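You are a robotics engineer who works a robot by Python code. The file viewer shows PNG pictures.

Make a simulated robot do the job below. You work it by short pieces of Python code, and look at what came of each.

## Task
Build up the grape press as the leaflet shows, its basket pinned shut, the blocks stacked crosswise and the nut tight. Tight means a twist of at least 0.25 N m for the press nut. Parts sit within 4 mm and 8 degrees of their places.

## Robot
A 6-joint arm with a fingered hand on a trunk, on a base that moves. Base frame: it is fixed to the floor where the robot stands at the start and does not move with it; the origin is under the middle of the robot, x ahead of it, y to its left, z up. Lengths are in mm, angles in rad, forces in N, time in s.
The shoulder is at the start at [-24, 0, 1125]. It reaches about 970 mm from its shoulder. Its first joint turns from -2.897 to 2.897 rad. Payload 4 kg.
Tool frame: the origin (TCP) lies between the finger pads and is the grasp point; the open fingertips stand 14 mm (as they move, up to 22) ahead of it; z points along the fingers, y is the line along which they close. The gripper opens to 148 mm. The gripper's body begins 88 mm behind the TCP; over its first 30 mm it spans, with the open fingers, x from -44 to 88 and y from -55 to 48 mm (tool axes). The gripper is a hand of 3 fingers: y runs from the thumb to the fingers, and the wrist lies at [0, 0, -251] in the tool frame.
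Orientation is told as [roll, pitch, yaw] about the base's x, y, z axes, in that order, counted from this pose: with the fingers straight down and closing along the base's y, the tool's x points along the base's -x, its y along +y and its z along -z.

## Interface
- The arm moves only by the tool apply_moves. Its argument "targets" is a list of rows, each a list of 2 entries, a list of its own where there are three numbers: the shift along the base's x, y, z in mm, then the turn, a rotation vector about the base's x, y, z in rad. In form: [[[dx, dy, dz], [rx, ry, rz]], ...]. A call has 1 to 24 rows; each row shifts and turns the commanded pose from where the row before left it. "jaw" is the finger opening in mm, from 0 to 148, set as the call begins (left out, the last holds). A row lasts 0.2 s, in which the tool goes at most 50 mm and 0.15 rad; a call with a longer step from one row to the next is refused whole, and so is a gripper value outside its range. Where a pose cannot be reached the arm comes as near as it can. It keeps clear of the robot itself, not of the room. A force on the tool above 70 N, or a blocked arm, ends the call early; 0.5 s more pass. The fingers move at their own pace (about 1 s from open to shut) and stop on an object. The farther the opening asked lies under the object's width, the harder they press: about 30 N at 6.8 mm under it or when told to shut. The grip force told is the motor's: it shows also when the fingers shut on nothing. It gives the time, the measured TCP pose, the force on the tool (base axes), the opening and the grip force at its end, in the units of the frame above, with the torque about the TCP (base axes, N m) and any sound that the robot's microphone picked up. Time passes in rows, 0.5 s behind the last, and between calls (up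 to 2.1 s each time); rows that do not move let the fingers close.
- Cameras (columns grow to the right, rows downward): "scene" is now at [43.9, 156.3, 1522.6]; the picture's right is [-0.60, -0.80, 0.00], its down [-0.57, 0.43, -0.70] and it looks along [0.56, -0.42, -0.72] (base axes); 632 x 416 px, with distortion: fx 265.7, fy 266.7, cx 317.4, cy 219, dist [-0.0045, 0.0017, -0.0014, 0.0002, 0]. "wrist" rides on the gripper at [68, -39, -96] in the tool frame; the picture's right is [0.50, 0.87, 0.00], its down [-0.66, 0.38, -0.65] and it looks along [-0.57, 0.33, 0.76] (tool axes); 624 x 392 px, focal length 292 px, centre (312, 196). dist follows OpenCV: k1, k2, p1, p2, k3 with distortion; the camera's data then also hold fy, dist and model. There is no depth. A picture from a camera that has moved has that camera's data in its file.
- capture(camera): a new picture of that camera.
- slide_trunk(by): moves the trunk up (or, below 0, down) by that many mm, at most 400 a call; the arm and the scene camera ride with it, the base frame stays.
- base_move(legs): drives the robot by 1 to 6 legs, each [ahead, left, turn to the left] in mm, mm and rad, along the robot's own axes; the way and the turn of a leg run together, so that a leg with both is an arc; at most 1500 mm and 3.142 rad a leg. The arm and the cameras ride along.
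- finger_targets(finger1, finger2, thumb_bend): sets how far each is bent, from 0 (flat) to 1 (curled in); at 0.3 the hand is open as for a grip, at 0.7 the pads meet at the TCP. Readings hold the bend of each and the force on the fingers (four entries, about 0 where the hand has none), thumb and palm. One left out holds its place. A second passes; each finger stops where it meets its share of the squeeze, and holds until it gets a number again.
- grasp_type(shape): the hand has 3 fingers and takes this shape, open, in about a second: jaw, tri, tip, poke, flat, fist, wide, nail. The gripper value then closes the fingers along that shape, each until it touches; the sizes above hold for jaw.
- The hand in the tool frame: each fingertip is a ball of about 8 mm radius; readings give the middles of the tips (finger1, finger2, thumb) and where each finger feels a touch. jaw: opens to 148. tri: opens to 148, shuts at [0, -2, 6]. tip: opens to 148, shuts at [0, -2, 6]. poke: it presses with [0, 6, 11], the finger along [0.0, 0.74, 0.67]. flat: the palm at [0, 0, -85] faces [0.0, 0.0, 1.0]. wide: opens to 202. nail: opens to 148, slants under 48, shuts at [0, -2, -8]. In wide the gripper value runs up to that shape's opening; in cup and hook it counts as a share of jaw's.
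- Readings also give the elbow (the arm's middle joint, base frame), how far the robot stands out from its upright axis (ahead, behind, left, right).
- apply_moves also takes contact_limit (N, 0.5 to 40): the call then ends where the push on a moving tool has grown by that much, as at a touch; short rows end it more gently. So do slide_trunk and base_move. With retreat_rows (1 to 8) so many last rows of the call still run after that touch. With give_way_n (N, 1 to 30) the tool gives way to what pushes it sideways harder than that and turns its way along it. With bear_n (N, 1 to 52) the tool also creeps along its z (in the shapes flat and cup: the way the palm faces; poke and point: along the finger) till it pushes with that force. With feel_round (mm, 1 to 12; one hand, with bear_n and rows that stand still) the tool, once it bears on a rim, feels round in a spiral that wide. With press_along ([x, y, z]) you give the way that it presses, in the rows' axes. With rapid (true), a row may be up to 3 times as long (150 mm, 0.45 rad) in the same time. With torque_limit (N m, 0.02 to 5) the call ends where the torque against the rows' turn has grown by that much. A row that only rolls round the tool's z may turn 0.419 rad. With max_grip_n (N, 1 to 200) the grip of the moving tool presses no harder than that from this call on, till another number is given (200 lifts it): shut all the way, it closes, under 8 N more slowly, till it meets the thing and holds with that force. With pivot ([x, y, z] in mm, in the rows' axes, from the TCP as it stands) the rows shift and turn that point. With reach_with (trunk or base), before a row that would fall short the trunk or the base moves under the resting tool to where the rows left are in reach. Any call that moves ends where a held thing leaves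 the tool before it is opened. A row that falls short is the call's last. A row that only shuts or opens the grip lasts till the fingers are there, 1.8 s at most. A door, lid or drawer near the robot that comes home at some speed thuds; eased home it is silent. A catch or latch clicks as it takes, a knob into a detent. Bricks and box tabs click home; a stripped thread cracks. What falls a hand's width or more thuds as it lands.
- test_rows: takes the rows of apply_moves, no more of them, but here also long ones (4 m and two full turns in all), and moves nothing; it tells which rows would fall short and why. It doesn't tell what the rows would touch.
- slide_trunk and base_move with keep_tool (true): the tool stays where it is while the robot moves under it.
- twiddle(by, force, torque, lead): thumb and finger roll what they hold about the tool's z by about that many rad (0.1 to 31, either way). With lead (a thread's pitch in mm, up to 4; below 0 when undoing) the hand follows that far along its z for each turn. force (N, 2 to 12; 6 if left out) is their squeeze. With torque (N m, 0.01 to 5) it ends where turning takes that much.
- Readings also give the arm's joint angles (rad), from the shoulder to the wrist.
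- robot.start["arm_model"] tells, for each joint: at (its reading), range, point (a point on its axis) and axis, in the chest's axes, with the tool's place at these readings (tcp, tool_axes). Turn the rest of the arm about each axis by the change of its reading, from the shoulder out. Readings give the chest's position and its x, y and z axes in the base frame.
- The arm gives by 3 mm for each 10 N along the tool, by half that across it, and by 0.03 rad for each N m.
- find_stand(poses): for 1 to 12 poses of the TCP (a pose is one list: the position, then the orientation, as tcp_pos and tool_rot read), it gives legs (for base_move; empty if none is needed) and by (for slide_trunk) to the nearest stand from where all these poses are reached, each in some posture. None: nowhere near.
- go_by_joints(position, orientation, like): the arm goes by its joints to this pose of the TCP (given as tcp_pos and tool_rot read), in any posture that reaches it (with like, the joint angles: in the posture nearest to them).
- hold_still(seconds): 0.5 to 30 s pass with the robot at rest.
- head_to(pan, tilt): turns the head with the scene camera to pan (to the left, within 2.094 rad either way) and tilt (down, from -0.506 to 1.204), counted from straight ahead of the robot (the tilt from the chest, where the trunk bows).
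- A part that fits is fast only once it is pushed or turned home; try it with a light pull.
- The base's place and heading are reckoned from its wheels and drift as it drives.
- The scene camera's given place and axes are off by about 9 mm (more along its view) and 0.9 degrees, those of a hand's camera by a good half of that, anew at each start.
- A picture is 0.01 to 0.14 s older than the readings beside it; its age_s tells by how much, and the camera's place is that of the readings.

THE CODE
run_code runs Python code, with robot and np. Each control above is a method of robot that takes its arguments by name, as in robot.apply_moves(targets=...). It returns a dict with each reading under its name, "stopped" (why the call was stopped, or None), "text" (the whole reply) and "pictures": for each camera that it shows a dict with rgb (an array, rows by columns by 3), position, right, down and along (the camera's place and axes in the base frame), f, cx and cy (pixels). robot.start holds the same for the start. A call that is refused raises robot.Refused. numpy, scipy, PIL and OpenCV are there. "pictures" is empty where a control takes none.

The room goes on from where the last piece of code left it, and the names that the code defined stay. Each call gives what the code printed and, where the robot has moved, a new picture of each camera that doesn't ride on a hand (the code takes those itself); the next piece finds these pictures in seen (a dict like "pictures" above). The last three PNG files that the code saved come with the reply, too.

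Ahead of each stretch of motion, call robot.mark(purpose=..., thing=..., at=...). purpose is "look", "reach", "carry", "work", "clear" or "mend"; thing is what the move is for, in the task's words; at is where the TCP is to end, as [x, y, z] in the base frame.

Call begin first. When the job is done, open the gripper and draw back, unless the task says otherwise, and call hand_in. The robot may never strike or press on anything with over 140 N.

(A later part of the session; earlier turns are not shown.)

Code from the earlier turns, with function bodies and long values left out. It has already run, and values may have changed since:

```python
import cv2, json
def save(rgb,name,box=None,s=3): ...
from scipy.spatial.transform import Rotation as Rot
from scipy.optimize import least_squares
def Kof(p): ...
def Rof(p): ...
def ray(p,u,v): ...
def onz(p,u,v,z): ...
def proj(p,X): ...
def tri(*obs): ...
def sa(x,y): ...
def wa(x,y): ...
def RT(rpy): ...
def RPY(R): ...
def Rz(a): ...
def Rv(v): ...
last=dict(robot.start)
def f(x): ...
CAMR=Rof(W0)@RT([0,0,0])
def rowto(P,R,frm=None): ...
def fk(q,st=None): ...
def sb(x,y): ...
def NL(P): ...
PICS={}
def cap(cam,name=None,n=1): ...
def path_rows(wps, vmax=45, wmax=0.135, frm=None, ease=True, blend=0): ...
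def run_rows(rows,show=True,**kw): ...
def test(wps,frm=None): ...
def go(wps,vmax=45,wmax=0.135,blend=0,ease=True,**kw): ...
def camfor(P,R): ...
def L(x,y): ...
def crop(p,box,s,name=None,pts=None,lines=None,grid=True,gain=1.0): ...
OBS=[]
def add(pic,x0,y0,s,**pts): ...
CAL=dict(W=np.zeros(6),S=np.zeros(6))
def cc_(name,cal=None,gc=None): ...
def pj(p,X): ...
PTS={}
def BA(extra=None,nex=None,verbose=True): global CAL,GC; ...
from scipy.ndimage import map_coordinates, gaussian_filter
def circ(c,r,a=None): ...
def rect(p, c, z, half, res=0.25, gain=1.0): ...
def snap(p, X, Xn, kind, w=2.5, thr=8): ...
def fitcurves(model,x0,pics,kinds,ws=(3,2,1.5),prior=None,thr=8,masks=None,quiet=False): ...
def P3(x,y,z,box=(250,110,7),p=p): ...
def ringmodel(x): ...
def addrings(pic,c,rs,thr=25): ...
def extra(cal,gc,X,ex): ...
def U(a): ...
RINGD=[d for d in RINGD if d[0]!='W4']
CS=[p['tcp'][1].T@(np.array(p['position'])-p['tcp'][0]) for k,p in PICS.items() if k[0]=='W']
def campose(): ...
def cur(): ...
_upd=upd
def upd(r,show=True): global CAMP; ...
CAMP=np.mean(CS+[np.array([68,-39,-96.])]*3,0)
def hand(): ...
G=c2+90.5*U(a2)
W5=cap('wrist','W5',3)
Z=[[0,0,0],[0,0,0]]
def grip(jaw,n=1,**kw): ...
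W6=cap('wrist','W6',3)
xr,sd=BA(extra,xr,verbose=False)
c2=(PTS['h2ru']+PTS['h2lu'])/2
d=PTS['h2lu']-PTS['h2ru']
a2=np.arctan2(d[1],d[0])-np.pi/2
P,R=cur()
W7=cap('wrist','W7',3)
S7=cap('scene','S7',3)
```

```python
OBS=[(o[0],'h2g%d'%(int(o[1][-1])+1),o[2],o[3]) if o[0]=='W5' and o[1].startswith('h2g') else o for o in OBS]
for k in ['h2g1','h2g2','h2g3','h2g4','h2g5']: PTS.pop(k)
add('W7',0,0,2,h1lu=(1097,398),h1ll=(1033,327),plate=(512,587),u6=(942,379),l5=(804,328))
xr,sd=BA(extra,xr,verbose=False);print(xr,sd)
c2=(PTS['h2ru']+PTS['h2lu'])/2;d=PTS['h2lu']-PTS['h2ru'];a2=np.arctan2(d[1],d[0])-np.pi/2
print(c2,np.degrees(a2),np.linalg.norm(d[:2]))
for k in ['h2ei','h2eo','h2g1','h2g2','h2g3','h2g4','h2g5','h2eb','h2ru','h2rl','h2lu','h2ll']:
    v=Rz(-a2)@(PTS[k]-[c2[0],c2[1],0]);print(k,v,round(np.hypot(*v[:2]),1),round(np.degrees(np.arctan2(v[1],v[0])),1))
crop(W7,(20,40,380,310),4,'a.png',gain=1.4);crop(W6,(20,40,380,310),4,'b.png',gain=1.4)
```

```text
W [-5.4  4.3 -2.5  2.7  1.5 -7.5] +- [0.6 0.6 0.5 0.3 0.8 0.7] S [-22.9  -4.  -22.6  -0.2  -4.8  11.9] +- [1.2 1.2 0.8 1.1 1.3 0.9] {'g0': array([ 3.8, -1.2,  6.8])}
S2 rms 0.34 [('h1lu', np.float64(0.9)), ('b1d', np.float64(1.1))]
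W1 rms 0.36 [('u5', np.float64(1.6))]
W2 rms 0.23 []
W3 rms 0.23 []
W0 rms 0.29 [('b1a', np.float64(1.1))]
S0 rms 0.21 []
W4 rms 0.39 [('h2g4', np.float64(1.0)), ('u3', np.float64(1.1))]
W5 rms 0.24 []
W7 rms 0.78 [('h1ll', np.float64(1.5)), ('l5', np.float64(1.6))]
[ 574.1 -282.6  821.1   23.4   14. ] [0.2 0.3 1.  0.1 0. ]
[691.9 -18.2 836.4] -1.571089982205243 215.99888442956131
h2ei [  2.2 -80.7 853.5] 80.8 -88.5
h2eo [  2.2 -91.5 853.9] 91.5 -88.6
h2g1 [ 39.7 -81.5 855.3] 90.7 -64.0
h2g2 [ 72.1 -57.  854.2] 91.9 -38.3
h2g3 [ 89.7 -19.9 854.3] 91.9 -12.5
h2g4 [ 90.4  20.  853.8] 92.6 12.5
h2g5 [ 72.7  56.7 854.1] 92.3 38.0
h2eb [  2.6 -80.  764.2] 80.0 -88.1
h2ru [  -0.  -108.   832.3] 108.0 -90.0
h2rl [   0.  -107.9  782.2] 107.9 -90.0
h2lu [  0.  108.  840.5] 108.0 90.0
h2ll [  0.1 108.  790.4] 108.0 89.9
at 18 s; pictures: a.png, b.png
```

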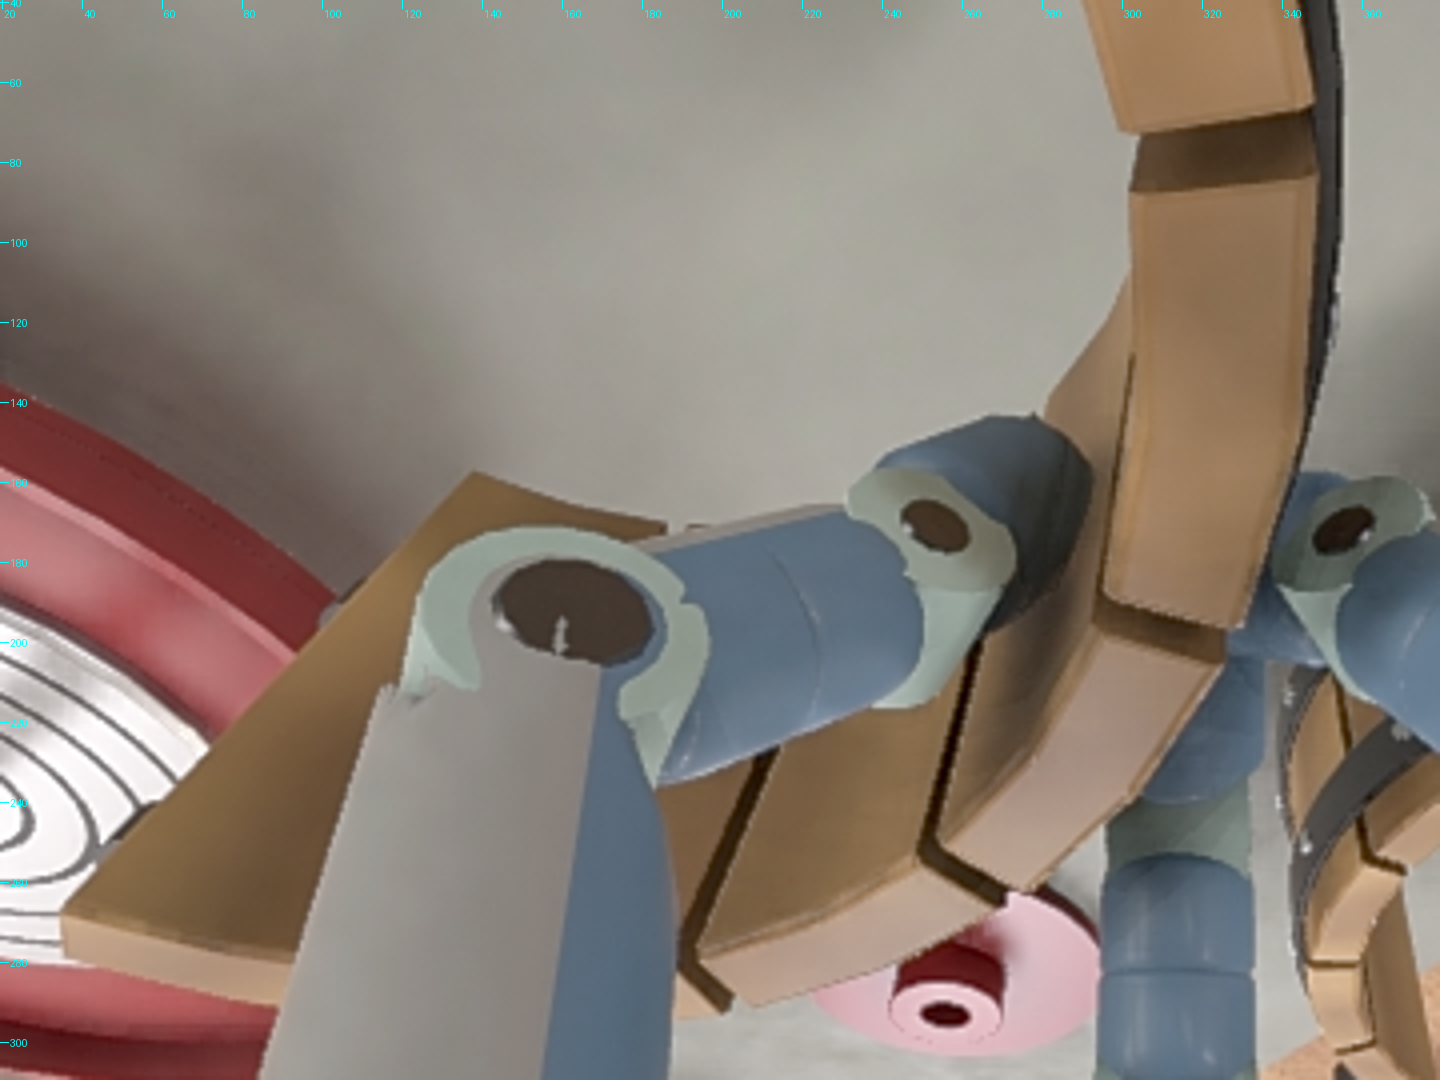

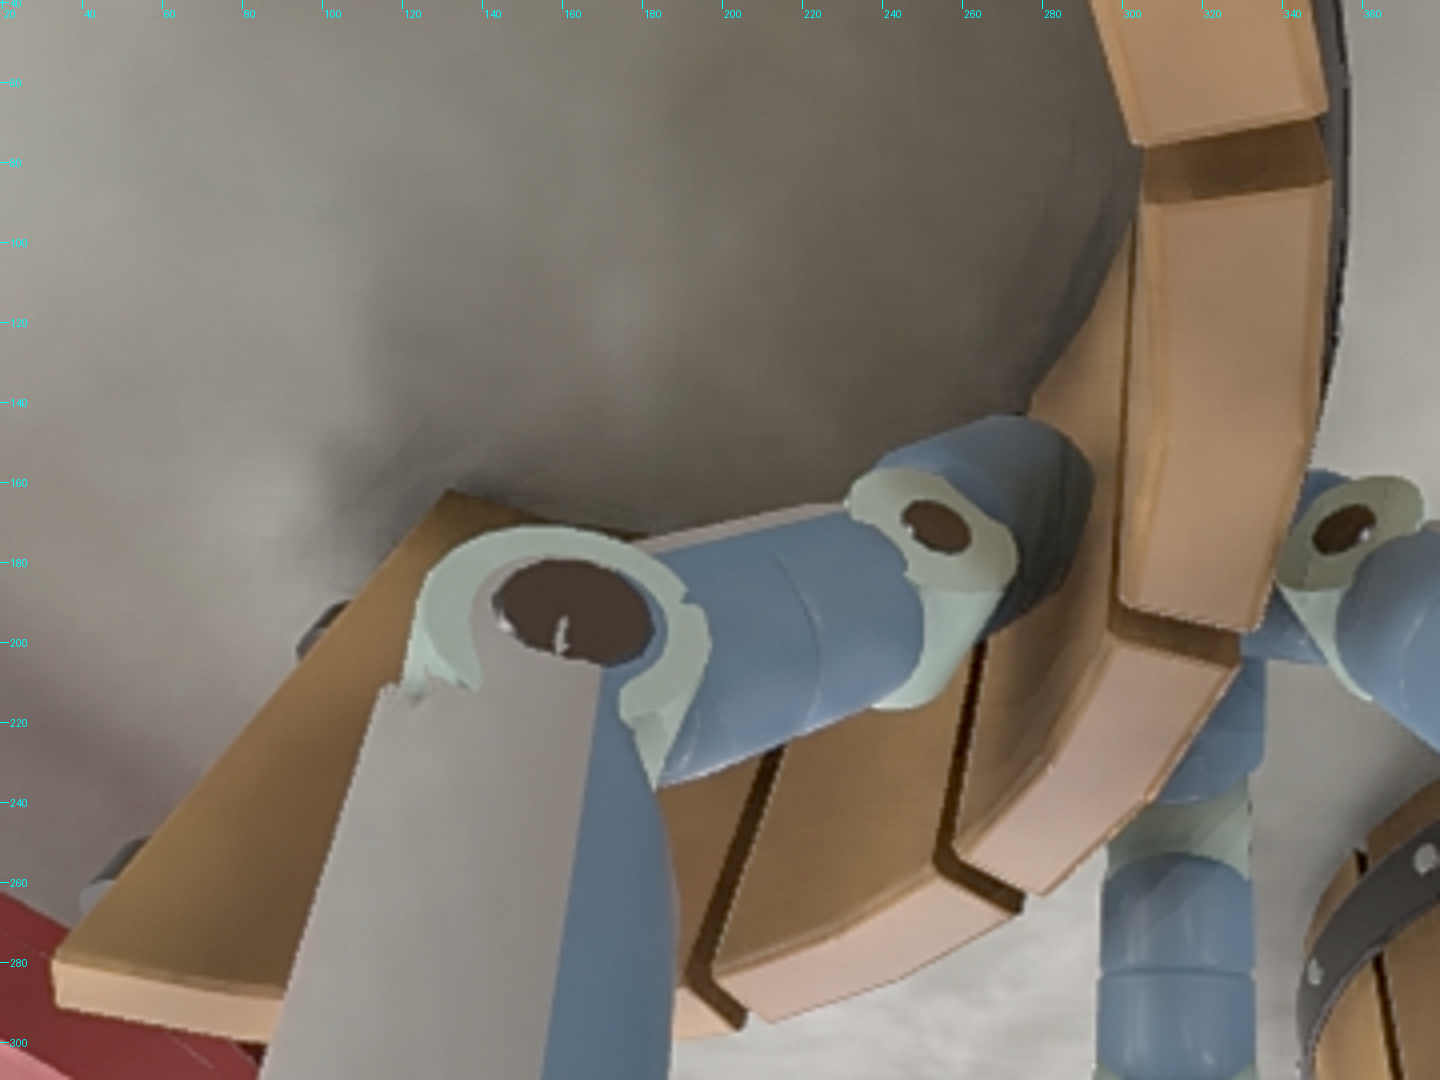

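```python
ZT=764.2
def pol(r,a,z): return np.array([r*np.cos(np.radians(a)),r*np.sin(np.radians(a)),z])
HM=dict(g1=pol(92,-63.7,90),g2=pol(92,-38.2,90),g3=pol(92,-12.6,90),g4=pol(92,12.6,90),g5=pol(92,38.2,90),g6=pol(92,63.7,90),
 rei=np.array([2.2,-80.8,89.5]),reo=np.array([2.2,-91.6,89.7]),reb=np.array([2.3,-80.6,0]),lei=np.array([2.2,80.8,89.5]),leo=np.array([2.2,91.6,89.7]),leb=np.array([2.3,80.6,0]),
 ru=np.array([0,-108,68.2]),rl=np.array([0,-108,18.1]),lu=np.array([0,108,76.3]),ll=np.array([0,108,26.2]))
def ob(pic,x0,y0,s,wt=1,**pts): return [(pic,k,x0+x/s-.5,y0+y/s-.5,wt) for k,(x,y) in pts.items()]
def fitpose(model,obs,t0,R0_,prior=None):
    ps={o[0]:cc_(o[0]) for o in obs}
    def f(x):
        R=Rv(x[3:]/1000)@R0_;t=x[:3]
        r=[(pj(ps[o[0]],R@model[o[1]]+t)[0]-o[2:4])*o[4] for o in obs]
        if prior: r.append(prior(x))
        return np.concatenate(r)
    s=least_squares(f,np.r_[t0,0,0,0],loss='soft_l1',f_scale=0.7)
    R=Rv(s.x[3:]/1000)@R0_
    e=s.fun[:2*len(obs)].reshape(-1,2)
    print('pose',s.x[:3],'rpy deg',np.round(np.degrees(Rot.from_matrix(R).as_euler('xyz')),2).tolist(),'res',[(o[1],round(float(np.linalg.norm(v)),1)) for o,v in zip(obs,e)])
    return s.x[:3],R
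t6,R6=fitpose(HM,ob('W6',20,40,4,g5=(1329,146),g4=(1248,648),g3=(1031,905),g2=(757,1027),rei=(52,960),reo=(58,1007),reb=(450,489)),[692,-18,764],Rz(a2))
o7=ob('W7',20,40,4,g5=(1315,140),g4=(1233,646),g3=(1013,899),g2=(742,1011),rei=(61,911),reo=(63,957),reb=(474,471))
t7,R7=fitpose(HM,o7,[692,-18,850],Rz(a2))
t7,R7=fitpose(HM,o7+ob('S7',130,230,6,ru=(745,324),rl=(761,380),lu=(211,634),ll=(265,675)),[692,-18,850],Rz(a2))
P,R=cur();Hin=(R.T@(t7-P),R.T@R7);print(Hin[0])
```

```text
pose [690.7 -19.3 764.3] rpy deg [-0.14, -0.11, -1.5] res [('g5', 0.3), ('g4', 0.4), ('g3', 1.5), ('g2', 1.0), ('rei', 1.1), ('reo', 0.6), ('reb', 1.0)]
pose [694.1 -17.1 846.2] rpy deg [0.25, -2.62, -2.38] res [('g5', 0.2), ('g4', 0.5), ('g3', 1.7), ('g2', 0.8), ('rei', 1.1), ('reo', 0.2), ('reb', 0.4)]
pose [694.1 -17.1 846.2] rpy deg [0.25, -2.63, -2.39] res [('g5', 0.2), ('g4', 0.5), ('g3', 1.7), ('g2', 0.8), ('rei', 1.1), ('reo', 0.3), ('reb', 0.4), ('ru', 0.7), ('rl', 1.3), ('lu', 0.6), ('ll', 0.4)]
[  0.4 -89.   63.4]
at 18 s; pictures: none, as the robot has not moved
```

```python
AP=np.radians(-10.1);C=np.array([xr[0],xr[1],0.]);F_=U(AP);L_=U(AP+np.pi/2);UP=np.array([0,0,1.])
def toolfor(t,Rh,H):
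    R=Rh@H[1].T;return (np.array(t)-R@H[0],R)
wps=[toolfor(C+55*F_+130*L_+858*UP,Rz(np.radians(-6)),Hin),toolfor(C+38*F_+10*L_+854*UP,Rz(AP),Hin),toolfor(C+2*F_+830*UP,Rz(AP),Hin)]
go(wps,vmax=35,blend=15);hand()
W8=cap('wrist','W8',4);S8=cap('scene','S8',3);crop(W8,(0,0,400,392),3.6,'a.png',gain=1.3)
```

```text
t 20.6 stop None | pos [666.7, -297.4, 889.5] rot [-0.042, -0.002, -1.734] F [0.0, -0.2, -3.1] M [-0.02, -0.18, 0.0] gap 14.0 ff 30.2 q [0.066, 0.503, 0.0, 1.913, 0.009, 0.637, -0.075]
    ['touch: [-, -, [0.0, -13.1, 4.6]]', "joints allow a turn about the tool's z of: [2.967, -2.793]"]
tips [[4.1, 4.9, 5.3], [-5.5, 5.1, 2.6], [-0.6, -16.7, 4.8]] forces [0.0, 0.0, 0.0, 0.0, 27.8, 0.1] bend [0.71, 0.71, 0.64]
at 21 s; pictures: scene, a.png
```

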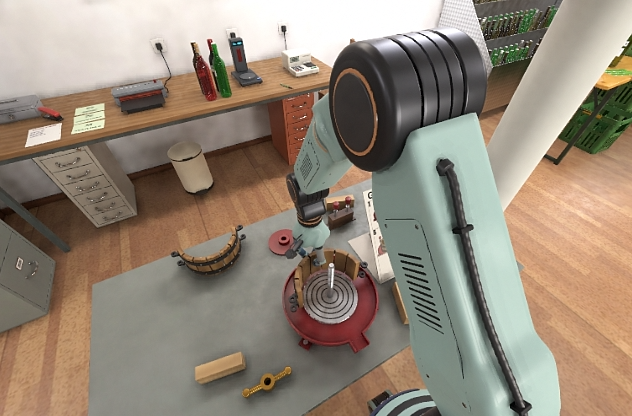

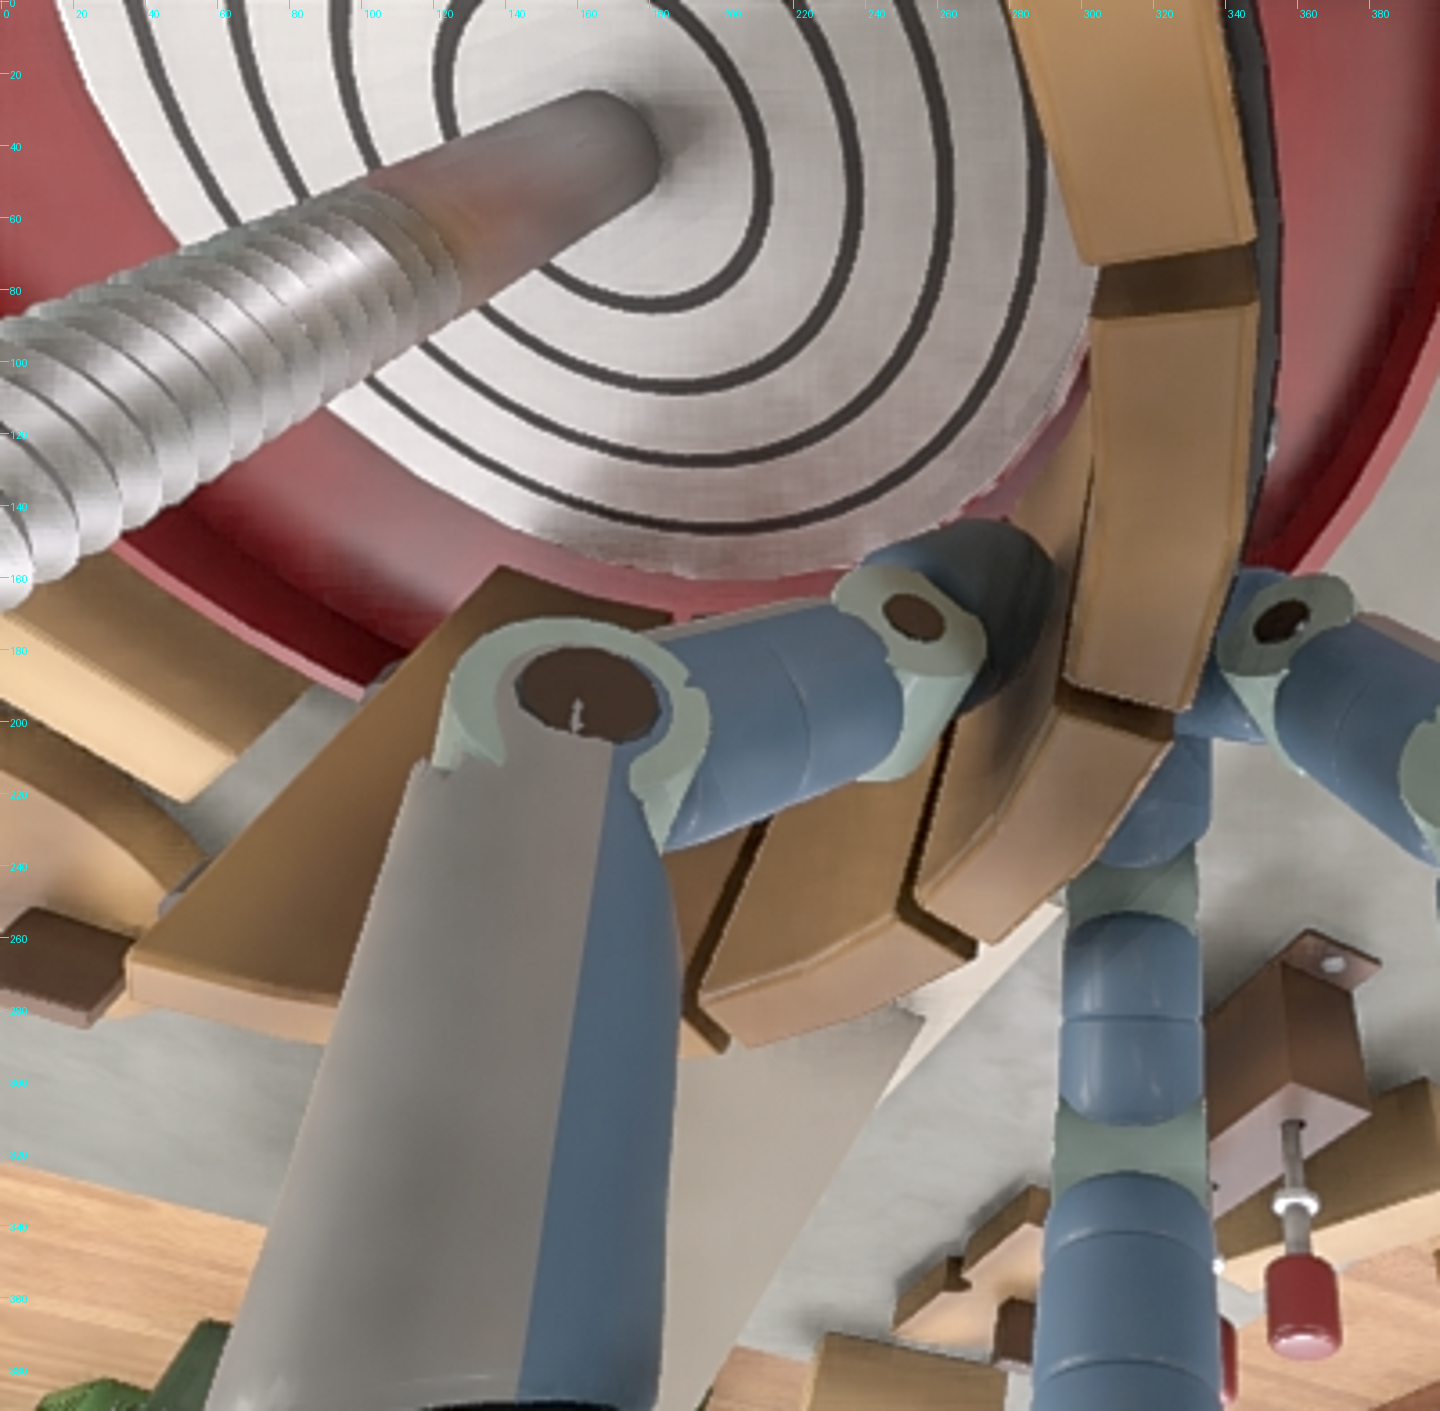

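```python
def discfit(pic,fixz=False):
    m_=lambda x:[circ([x[0],x[1],xr[2] if fixz else x[2]],xr[3]+xr[4]*j) for j in range(4)]
    return fitcurves(m_,xr[:3],[pic],['dark']*4,ws=(4,3,2),thr=12,prior=lambda x:[(x[2]-xr[2])*0.01])
def snap(p,X,Xn,kind,w=2.5,thr=8,hw=None):
    a=pj(p,X);T=np.gradient(a,axis=0);T/=np.linalg.norm(T,axis=1)[:,None]+1e-9
    N=np.c_[-T[:,1],T[:,0]];out=[];img=p['rgb'].astype(float)
    dep=(X-p['position'])@p['along']
    for i in range(len(a)):
        if dep[i]<10 or not(4<a[i,0]<img.shape[1]-5 and 4<a[i,1]<img.shape[0]-5): continue
        h=10 if kind!='dark' else int(max(10,min(40,10*2.2*p['f']/dep[i])))
        ss=np.arange(-int(w*10)-h,int(w*10)+h+1)*0.1;q=a[i]+ss[:,None]*N[i];s=ss[h:-h]
        v=np.stack([map_coordinates(img[:,:,k],[q[:,1],q[:,0]],order=1,mode='nearest') for k in range(3)],1)
        if kind=='dark':
            g=gaussian_filter(v.mean(1),max(4,h*0.35));sc=(g[:-2*h]+g[2*h:])/2-g[h:-h]-0.5*abs(g[:-2*h]-g[2*h:])
        else:
            v=gaussian_filter(v,(4,0));sc=np.linalg.norm(v[15:-5]-v[5:-15],axis=1)/1.73
        j=int(np.argmax(sc))
        if sc[j]>thr and 0<j<len(sc)-1: out.append((i,*(a[i]+s[j]*N[i]),*N[i]))
    return np.array(out)
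d8=discfit('W8')
o8=ob('W8',0,0,3.6,g5=(1256,270),g4=(1183,724),g3=(984,951),g2=(739,1051),rei=(129,956),reo=(131,1000),reb=(502,565))
t8,R8=fitpose(HM,o8,[576,-283,830],Rz(AP))
crop(S8,(280,240,390,350),9,'a.png',pts=pj(cc_('S8'),[R8@HM[k]+t8 for k in HM]))
```

```text
fit [576.24, -285.22, 821.14] n 273 med 0.10
pose [ 576.3 -283.6  830.2] rpy deg [0.07, -0.36, -10.29] res [('g5', 0.2), ('g4', 0.9), ('g3', 1.5), ('g2', 0.9), ('rei', 0.5), ('reo', 0.3), ('reb', 0.6)]
at 21 s; pictures: a.png
```

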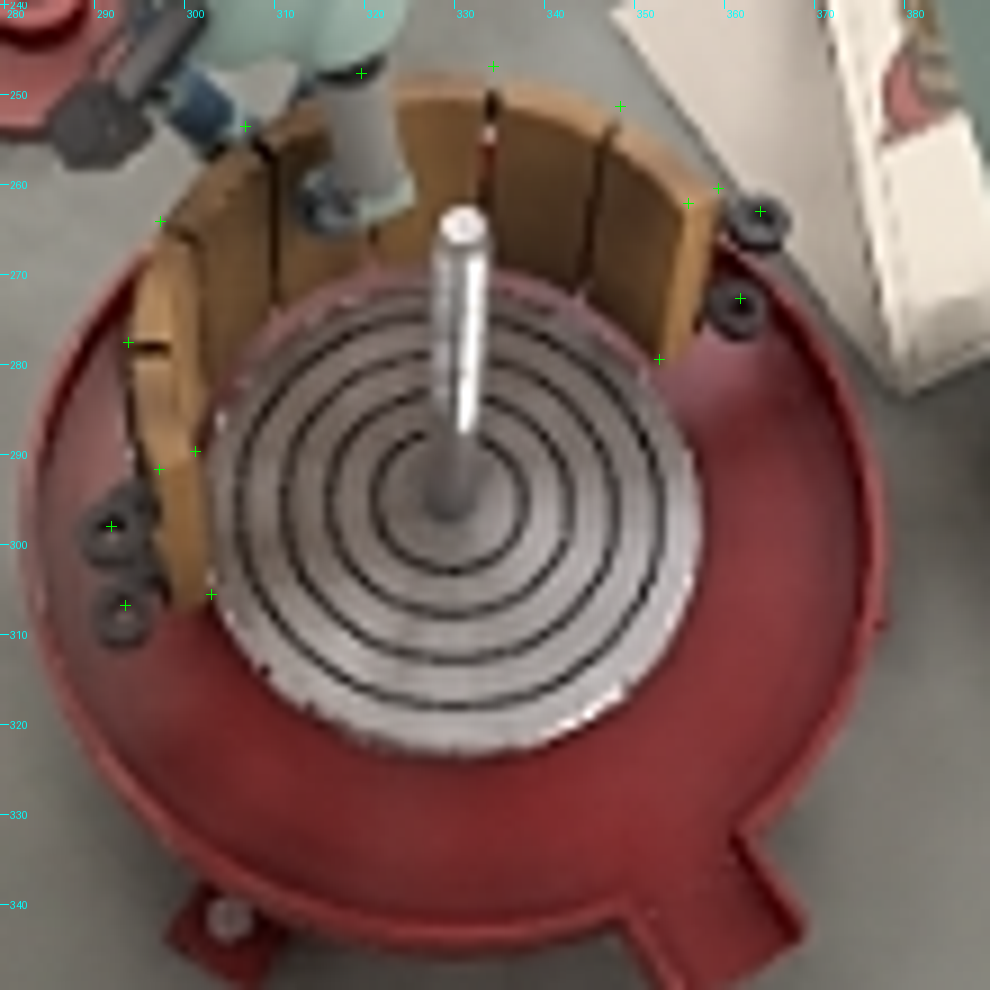

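```python
for k in ['S2','S3','S4','S7','S8']:
    p=PICS[k];a=cv2.cvtColor(PICS['S2']['rgb'],cv2.COLOR_RGB2GRAY).astype(np.float32);b=cv2.cvtColor(p['rgb'],cv2.COLOR_RGB2GRAY).astype(np.float32)
    sh=[np.round(cv2.phaseCorrelate(a[y0:y1,x0:x1].copy(),b[y0:y1,x0:x1].copy(),cv2.createHanningWindow((x1-x0,y1-y0),cv2.CV_32F))[0],2).tolist() for (x0,y0,x1,y1) in [(0,80,128,240),(186,346,300,410)]]
    print(k,p['position'],np.round(p['along'],4).tolist(),sh,p['state']['robot x, y, heading'])
p=cc_('W8')
for j in range(4):
    o=snap(p,circ(d8,xr[3]+xr[4]*j),None,'dark',1.8,25);RINGD.append(('W8',j,o))
CAL0={k:v.copy() for k,v in CAL.items()};xr0=xr.copy();PTS0=dict(PTS)
xr,sd=BA(extra,xr,verbose=False);print(xr,sd)
d8=discfit('W8');t8,R8=fitpose(HM,o8,[576,-283,830],Rz(AP))
for k in ['W1','W3','S2','S8']: discfit(k,True)
```

```text
S2 [ 311.1  -35.4 1518.3] [0.5197, -0.4085, -0.7504] [[0.0, 0.0], [0.0, 0.0]] [234.5, -192.1, -0.166]
S3 [ 311.2  -35.6 1518.3] [0.5197, -0.4084, -0.7505] [[-0.05, -0.01], [-0.01, -0.0]] [234.4, -192.1, -0.166]
S4 [ 311.1  -35.5 1518.3] [0.5197, -0.4084, -0.7504] [[-0.03, -0.02], [-0.02, -0.0]] [234.4, -192.1, -0.166]
S7 [ 311.4  -35.5 1518.3] [0.5196, -0.4084, -0.7505] [[-0.06, -0.06], [0.06, 0.03]] [234.5, -192.1, -0.166]
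S8 [ 311.4  -35.7 1518.3] [0.5196, -0.4083, -0.7505] [[-0.03, -0.02], [-0.05, -0.04]] [234.4, -192.1, -0.166]
W [-6.6  3.6  0.   0.5 -3.1 -3.4] +- [0.5 0.6 0.4 0.2 0.6 0.6] S [-21.3  -1.7 -19.5   3.4  -2.7  16.7] +- [1.2 1.1 0.8 1.  1.2 0.8] {'g0': array([ 2.8, -1.9,  8.1])}
S2 rms 0.37 [('h1lu', np.float64(0.9)), ('h1rl', np.float64(0.9)), ('b1d', np.float64(1.1))]
W1 rms 0.36 [('u5', np.float64(1.6))]
W2 rms 0.23 []
W3 rms 0.47 [('h2ei', np.float64(1.4)), ('h2eo', np.float64(1.0)), ('h2g3', np.float64(1.0)), ('h2g4', np.float64(1.5)), ('h2g5', np.float64(1.4)), ('h2eb', np.float64(1.0))]
W0 rms 0.31 [('b1a', np.float64(1.0))]
S0 rms 0.24 []
W4 rms 0.62 [('h2g4', np.float64(1.3)), ('h2g5', np.float64(1.2)), ('u5', np.float64(1.5)), ('l4', np.float64(1.2)), ('l5', np.float64(1.0)), ('u6', np.float64(1.1))]
W5 rms 0.25 []
W7 rms 0.63 [('h1ll', np.float64(1.2)), ('l5', np.float64(1.3))]
[ 573.4 -285.3  814.8   23.5   14. ] [0.1 0.1 0.9 0.  0. ]
fit [573.43, -285.33, 814.92] n 271 med 0.10
pose [ 573.7 -283.7  824.3] rpy deg [0.1, -0.27, -10.16] res [('g5', 0.2), ('g4', 0.9), ('g3', 1.5), ('g2', 0.9), ('rei', 0.5), ('reo', 0.3), ('reb', 0.6)]
fit [573.18, -285.07, 814.83] n 453 med 0.10
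fit [573.97, -285.18, 814.83] n 251 med 0.10
fit [573.13, -285.24, 814.83] n 452 med 0.10
fit [573.34, -285.32, 814.83] n 449 med 0.10
at 21 s; pictures: none, as the robot has not moved
```

```python
def rel(ds,rv=None,**kw):
    rows=[[list(map(float,d)),list(map(float,(rv[i] if rv is not None else [0,0,0])))] for i,d in enumerate(ds)]
    return upd(robot.apply_moves(targets=rows,**kw))
Pb=cur()[0]
rel([[-0.2,-1.6,-3],[0,0,-4],[0,0,-3],[0,0,-2],[0,0,-2],[0,0,-2],[0,0,-2]],contact_limit=3.0);hand();print(cur()[0]-Pb)
W9=cap('wrist','W9',4);S9=cap('scene','S9',3);crop(W9,(0,0,400,392),3.6,'a.png',gain=1.3)
d9=discfit('W9')
```

```text
t 22.6 stop stopped in row 7: the force on the tool changed by as much as was asked; the commanded pose now lies on the row's line, as far along as the tool got | pos [664.4, -298.2, 873.1] rot [-0.046, -0.002, -1.735] F [0.2, 0.0, -3.2] M [-0.04, -0.16, 0.02] gap 14.0 ff 29.9 q [0.07, 0.534, 0.0, 1.915, 0.009, 0.604, -0.079]
    ['touch: [-, -, [-0.1, -12.8, 5.0]]', "joints allow a turn about the tool's z of: [2.967, -2.793]", "stopped in row 7: the force on the tool changed by as much as was asked; the commanded pose now lies on the row's line, as far along as the tool got"]
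tips [[4.1, 4.9, 5.3], [-5.5, 5.1, 2.6], [-0.6, -16.7, 4.8]] forces [0.1, 0.0, 0.0, 0.0, 27.9, 0.1] bend [0.71, 0.71, 0.64]
[ -0.8  -0.7 -17. ]
fit [573.42, -284.19, 813.87] n 276 med 0.10
at 23 s; pictures: scene, a.png
```

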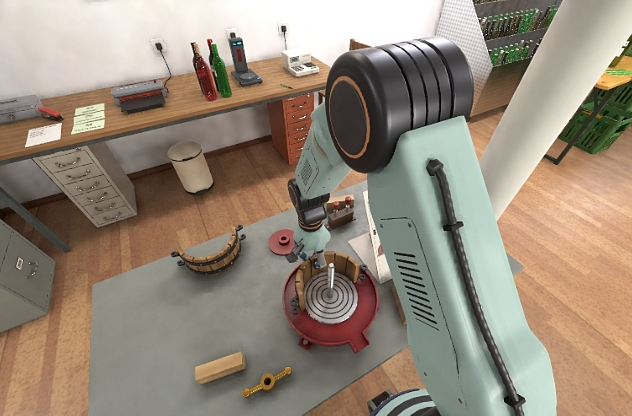

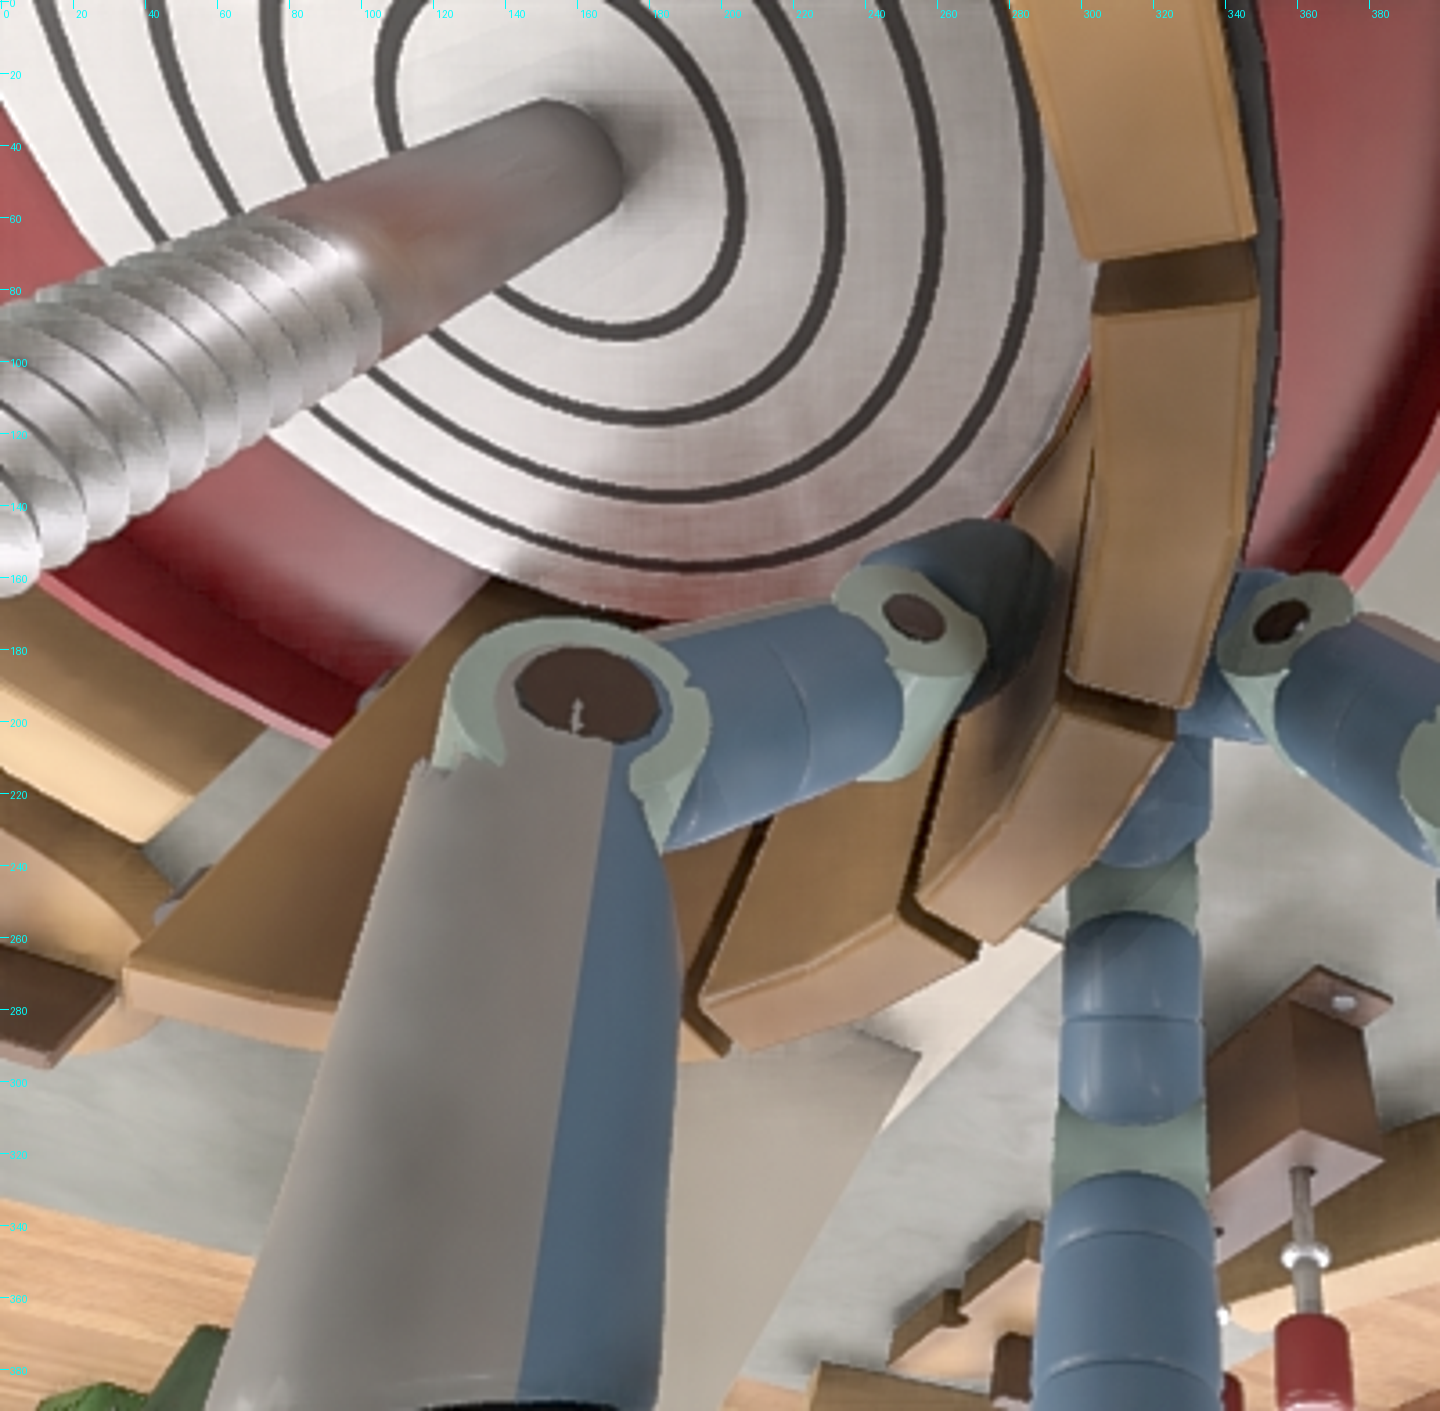

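```python
o9=ob('W9',0,0,3.6,g5=(1257,264),g4=(1184,722),g3=(986,952),g2=(741,1053),rei=(124,967),reo=(127,1010))
t9,R9=fitpose(HM,o9,[574,-283,808],Rz(AP),prior=lambda x:(x[3:5])/8);print(t9-d9)
crop(S9,(280,240,390,350),9,'a.png',pts=pj(cc_('S9'),[Rz(AP)@HM[k]+[xr[0],xr[1],xr[2]-6] for k in HM]))
```

```text
pose [ 572.1 -284.5  808.4] rpy deg [-0.09, 0.29, -9.95] res [('g5', 0.2), ('g4', 0.6), ('g3', 1.6), ('g2', 1.1), ('rei', 0.8), ('reo', 0.5)]
[-1.4 -0.3 -5.5]
at 23 s; pictures: a.png
```

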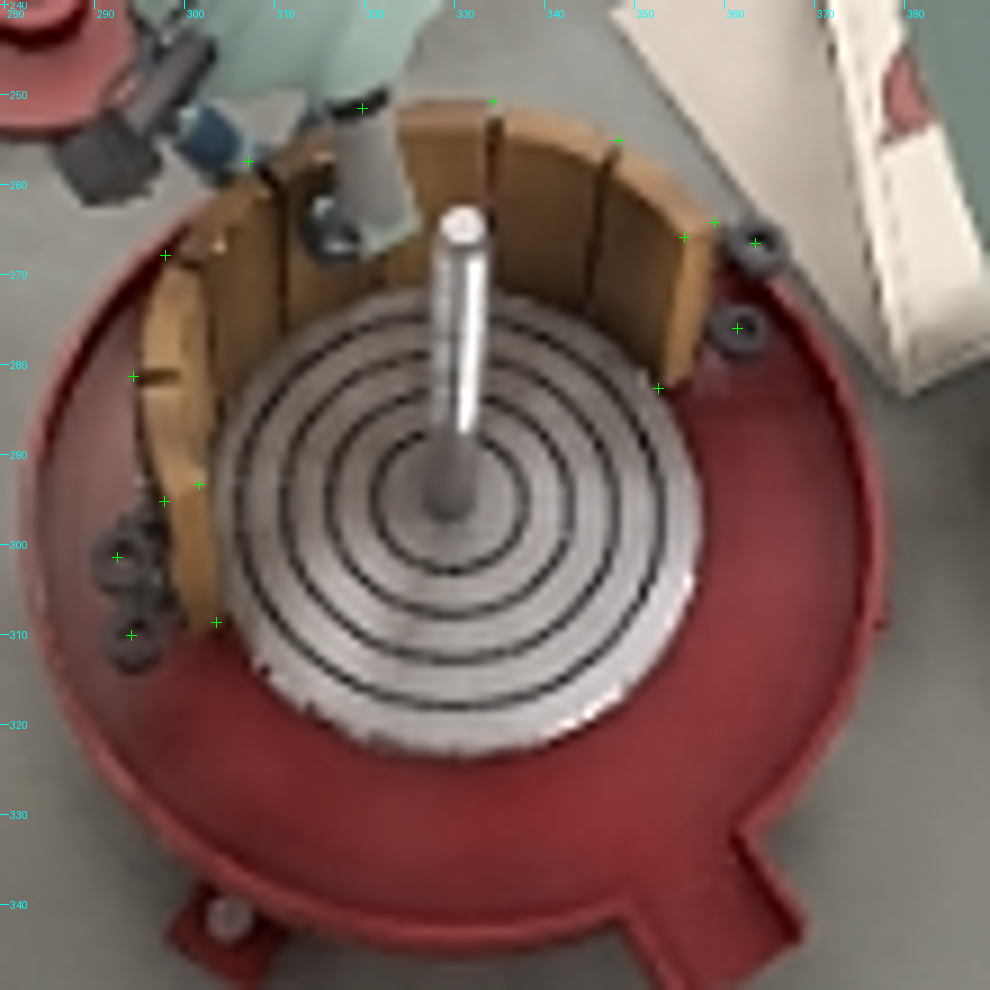

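```python
rel([[1.1,0,-0.5]])
robot.mark(purpose='clear',thing='basket half',at=(cur()[0]+[0,0,65]).tolist())
grip(44)
P,R=cur()
c1=(PTS['h1ru']+PTS['h1lu'])/2;d=PTS['h1lu']-PTS['h1ru'];a1=np.arctan2(d[1],d[0])-np.pi/2
G=c1-79.6*U(a1);G[2]=822;print(c1,np.degrees(a1),G,np.linalg.norm(d[:2]))
robot.mark(purpose='reach',thing='second basket half',at=G.tolist())
Rg=RT([0,0,a1-np.pi/2])
go([(P+[0,0,72],R),(P+[60,50,78],Rg),(G+[0,0,85],Rg)],blend=15,jaw=56)
W10=cap('wrist','W10',4);S10=cap('scene','S10',3);crop(W10,(0,0,624,392),2.5,'a.png',gain=1.3)
```

```text
t 23.5 stop None | pos [667.0, -299.3, 873.3] rot [-0.046, -0.002, -1.735] F [-0.2, 0.1, -3.1] M [-0.04, -0.13, -0.01] gap 14.0 ff 30.6 q [0.068, 0.538, 0.0, 1.909, 0.009, 0.607, -0.077]
    ['touch: [-, -, [0.6, -13.5, 4.2]]', "joints allow a turn about the tool's z of: [2.967, -2.793]"]
t 24.8 stop None | pos [667.4, -299.8, 872.7] rot [-0.046, -0.002, -1.735] F [-0.1, 0.0, 0.1] M [0.0, 0.01, -0.03] gap 44.6 ff 0.1 q [0.07, 0.539, 0.0, 1.906, 0.009, 0.609, -0.077]
    ['mean force: [0.02, 0.23, -0.27]', "joints allow a turn about the tool's z of: [2.967, -2.793]"]
tips [[26.0, 15.4, 5.5], [-25.3, 15.5, 6.1], [-0.1, -30.2, 4.4]] forces [0.1, 0.0, 0.1, 0.0, 0.1, 0.1] bend [0.58, 0.59, 0.57]
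[ 967.9 -100.4  829. ] -11.402373332724387 [889.9 -84.7 822. ] 217.48726181228912
t 27.5 stop None | pos [888.8, -82.6, 906.2] rot [0.002, -0.003, -1.766] F [-1.0, 0.6, -0.5] M [0.02, -0.02, 0.03] gap 56.0 ff 0.1 q [-0.328, 0.99, 0.0, 0.852, -0.049, 1.175, 0.375]
    ["joints allow a turn about the tool's z of: [2.618, -3.316]"]
at 27 s; pictures: scene, a.png
```

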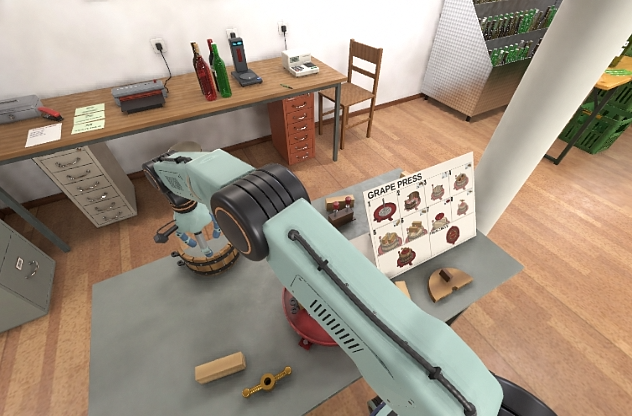

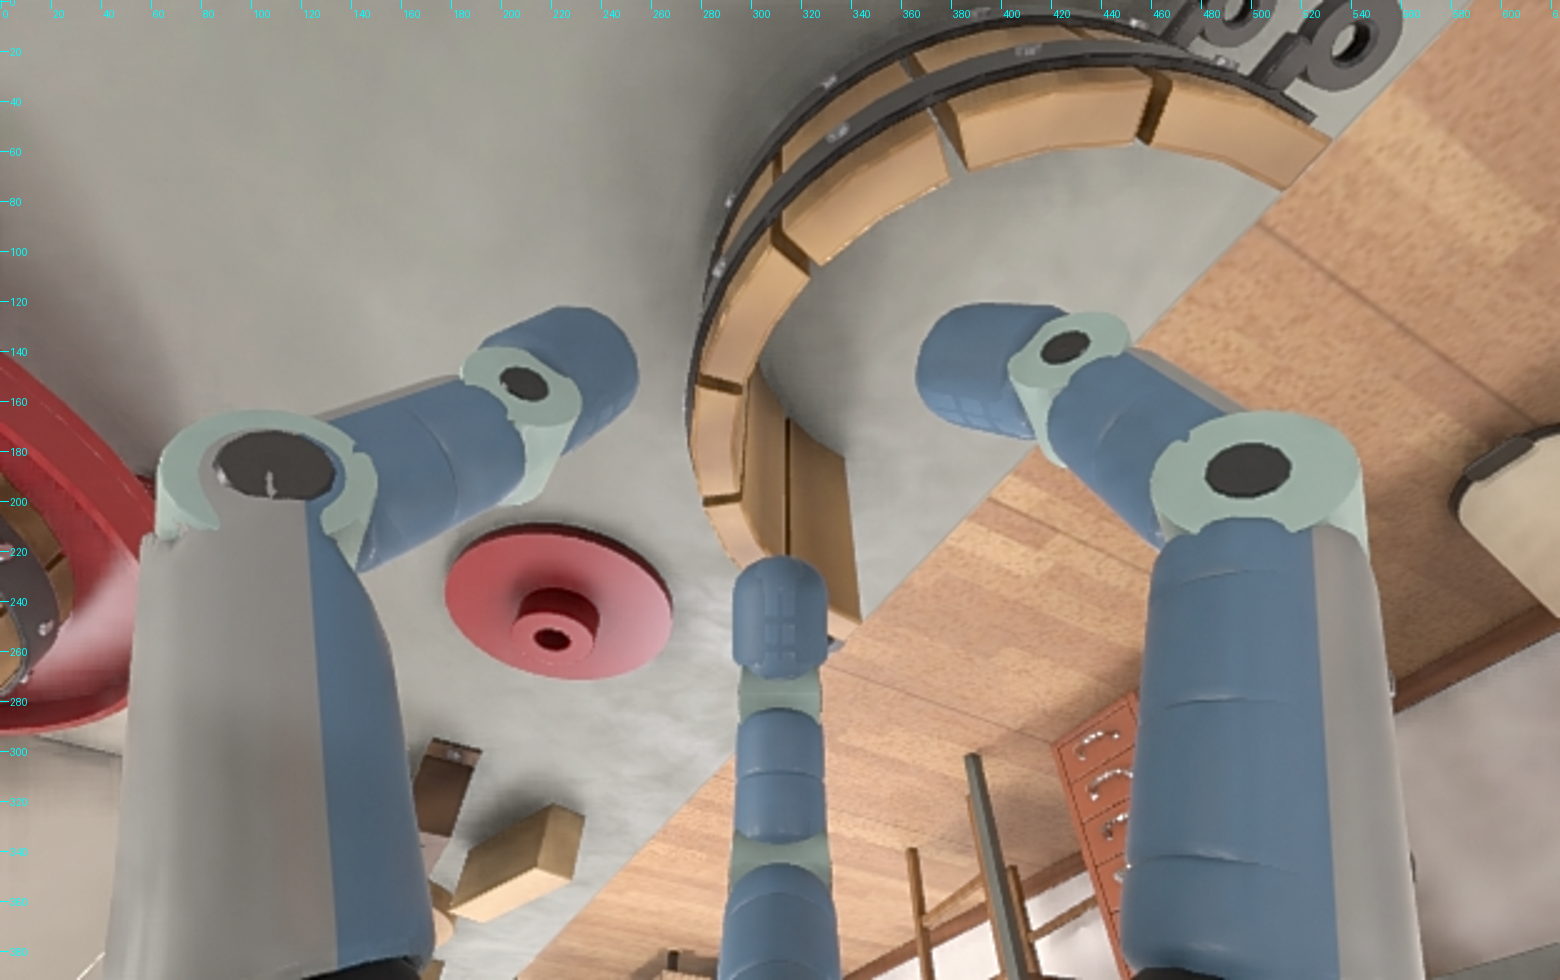

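```python
crop(W10,(260,0,580,270),5,'a.png',gain=1.3)
crop(W10,(150,190,290,392),6,'b.png',gain=1.3)
```

```text
at 27 s; pictures: a.png, b.png
```

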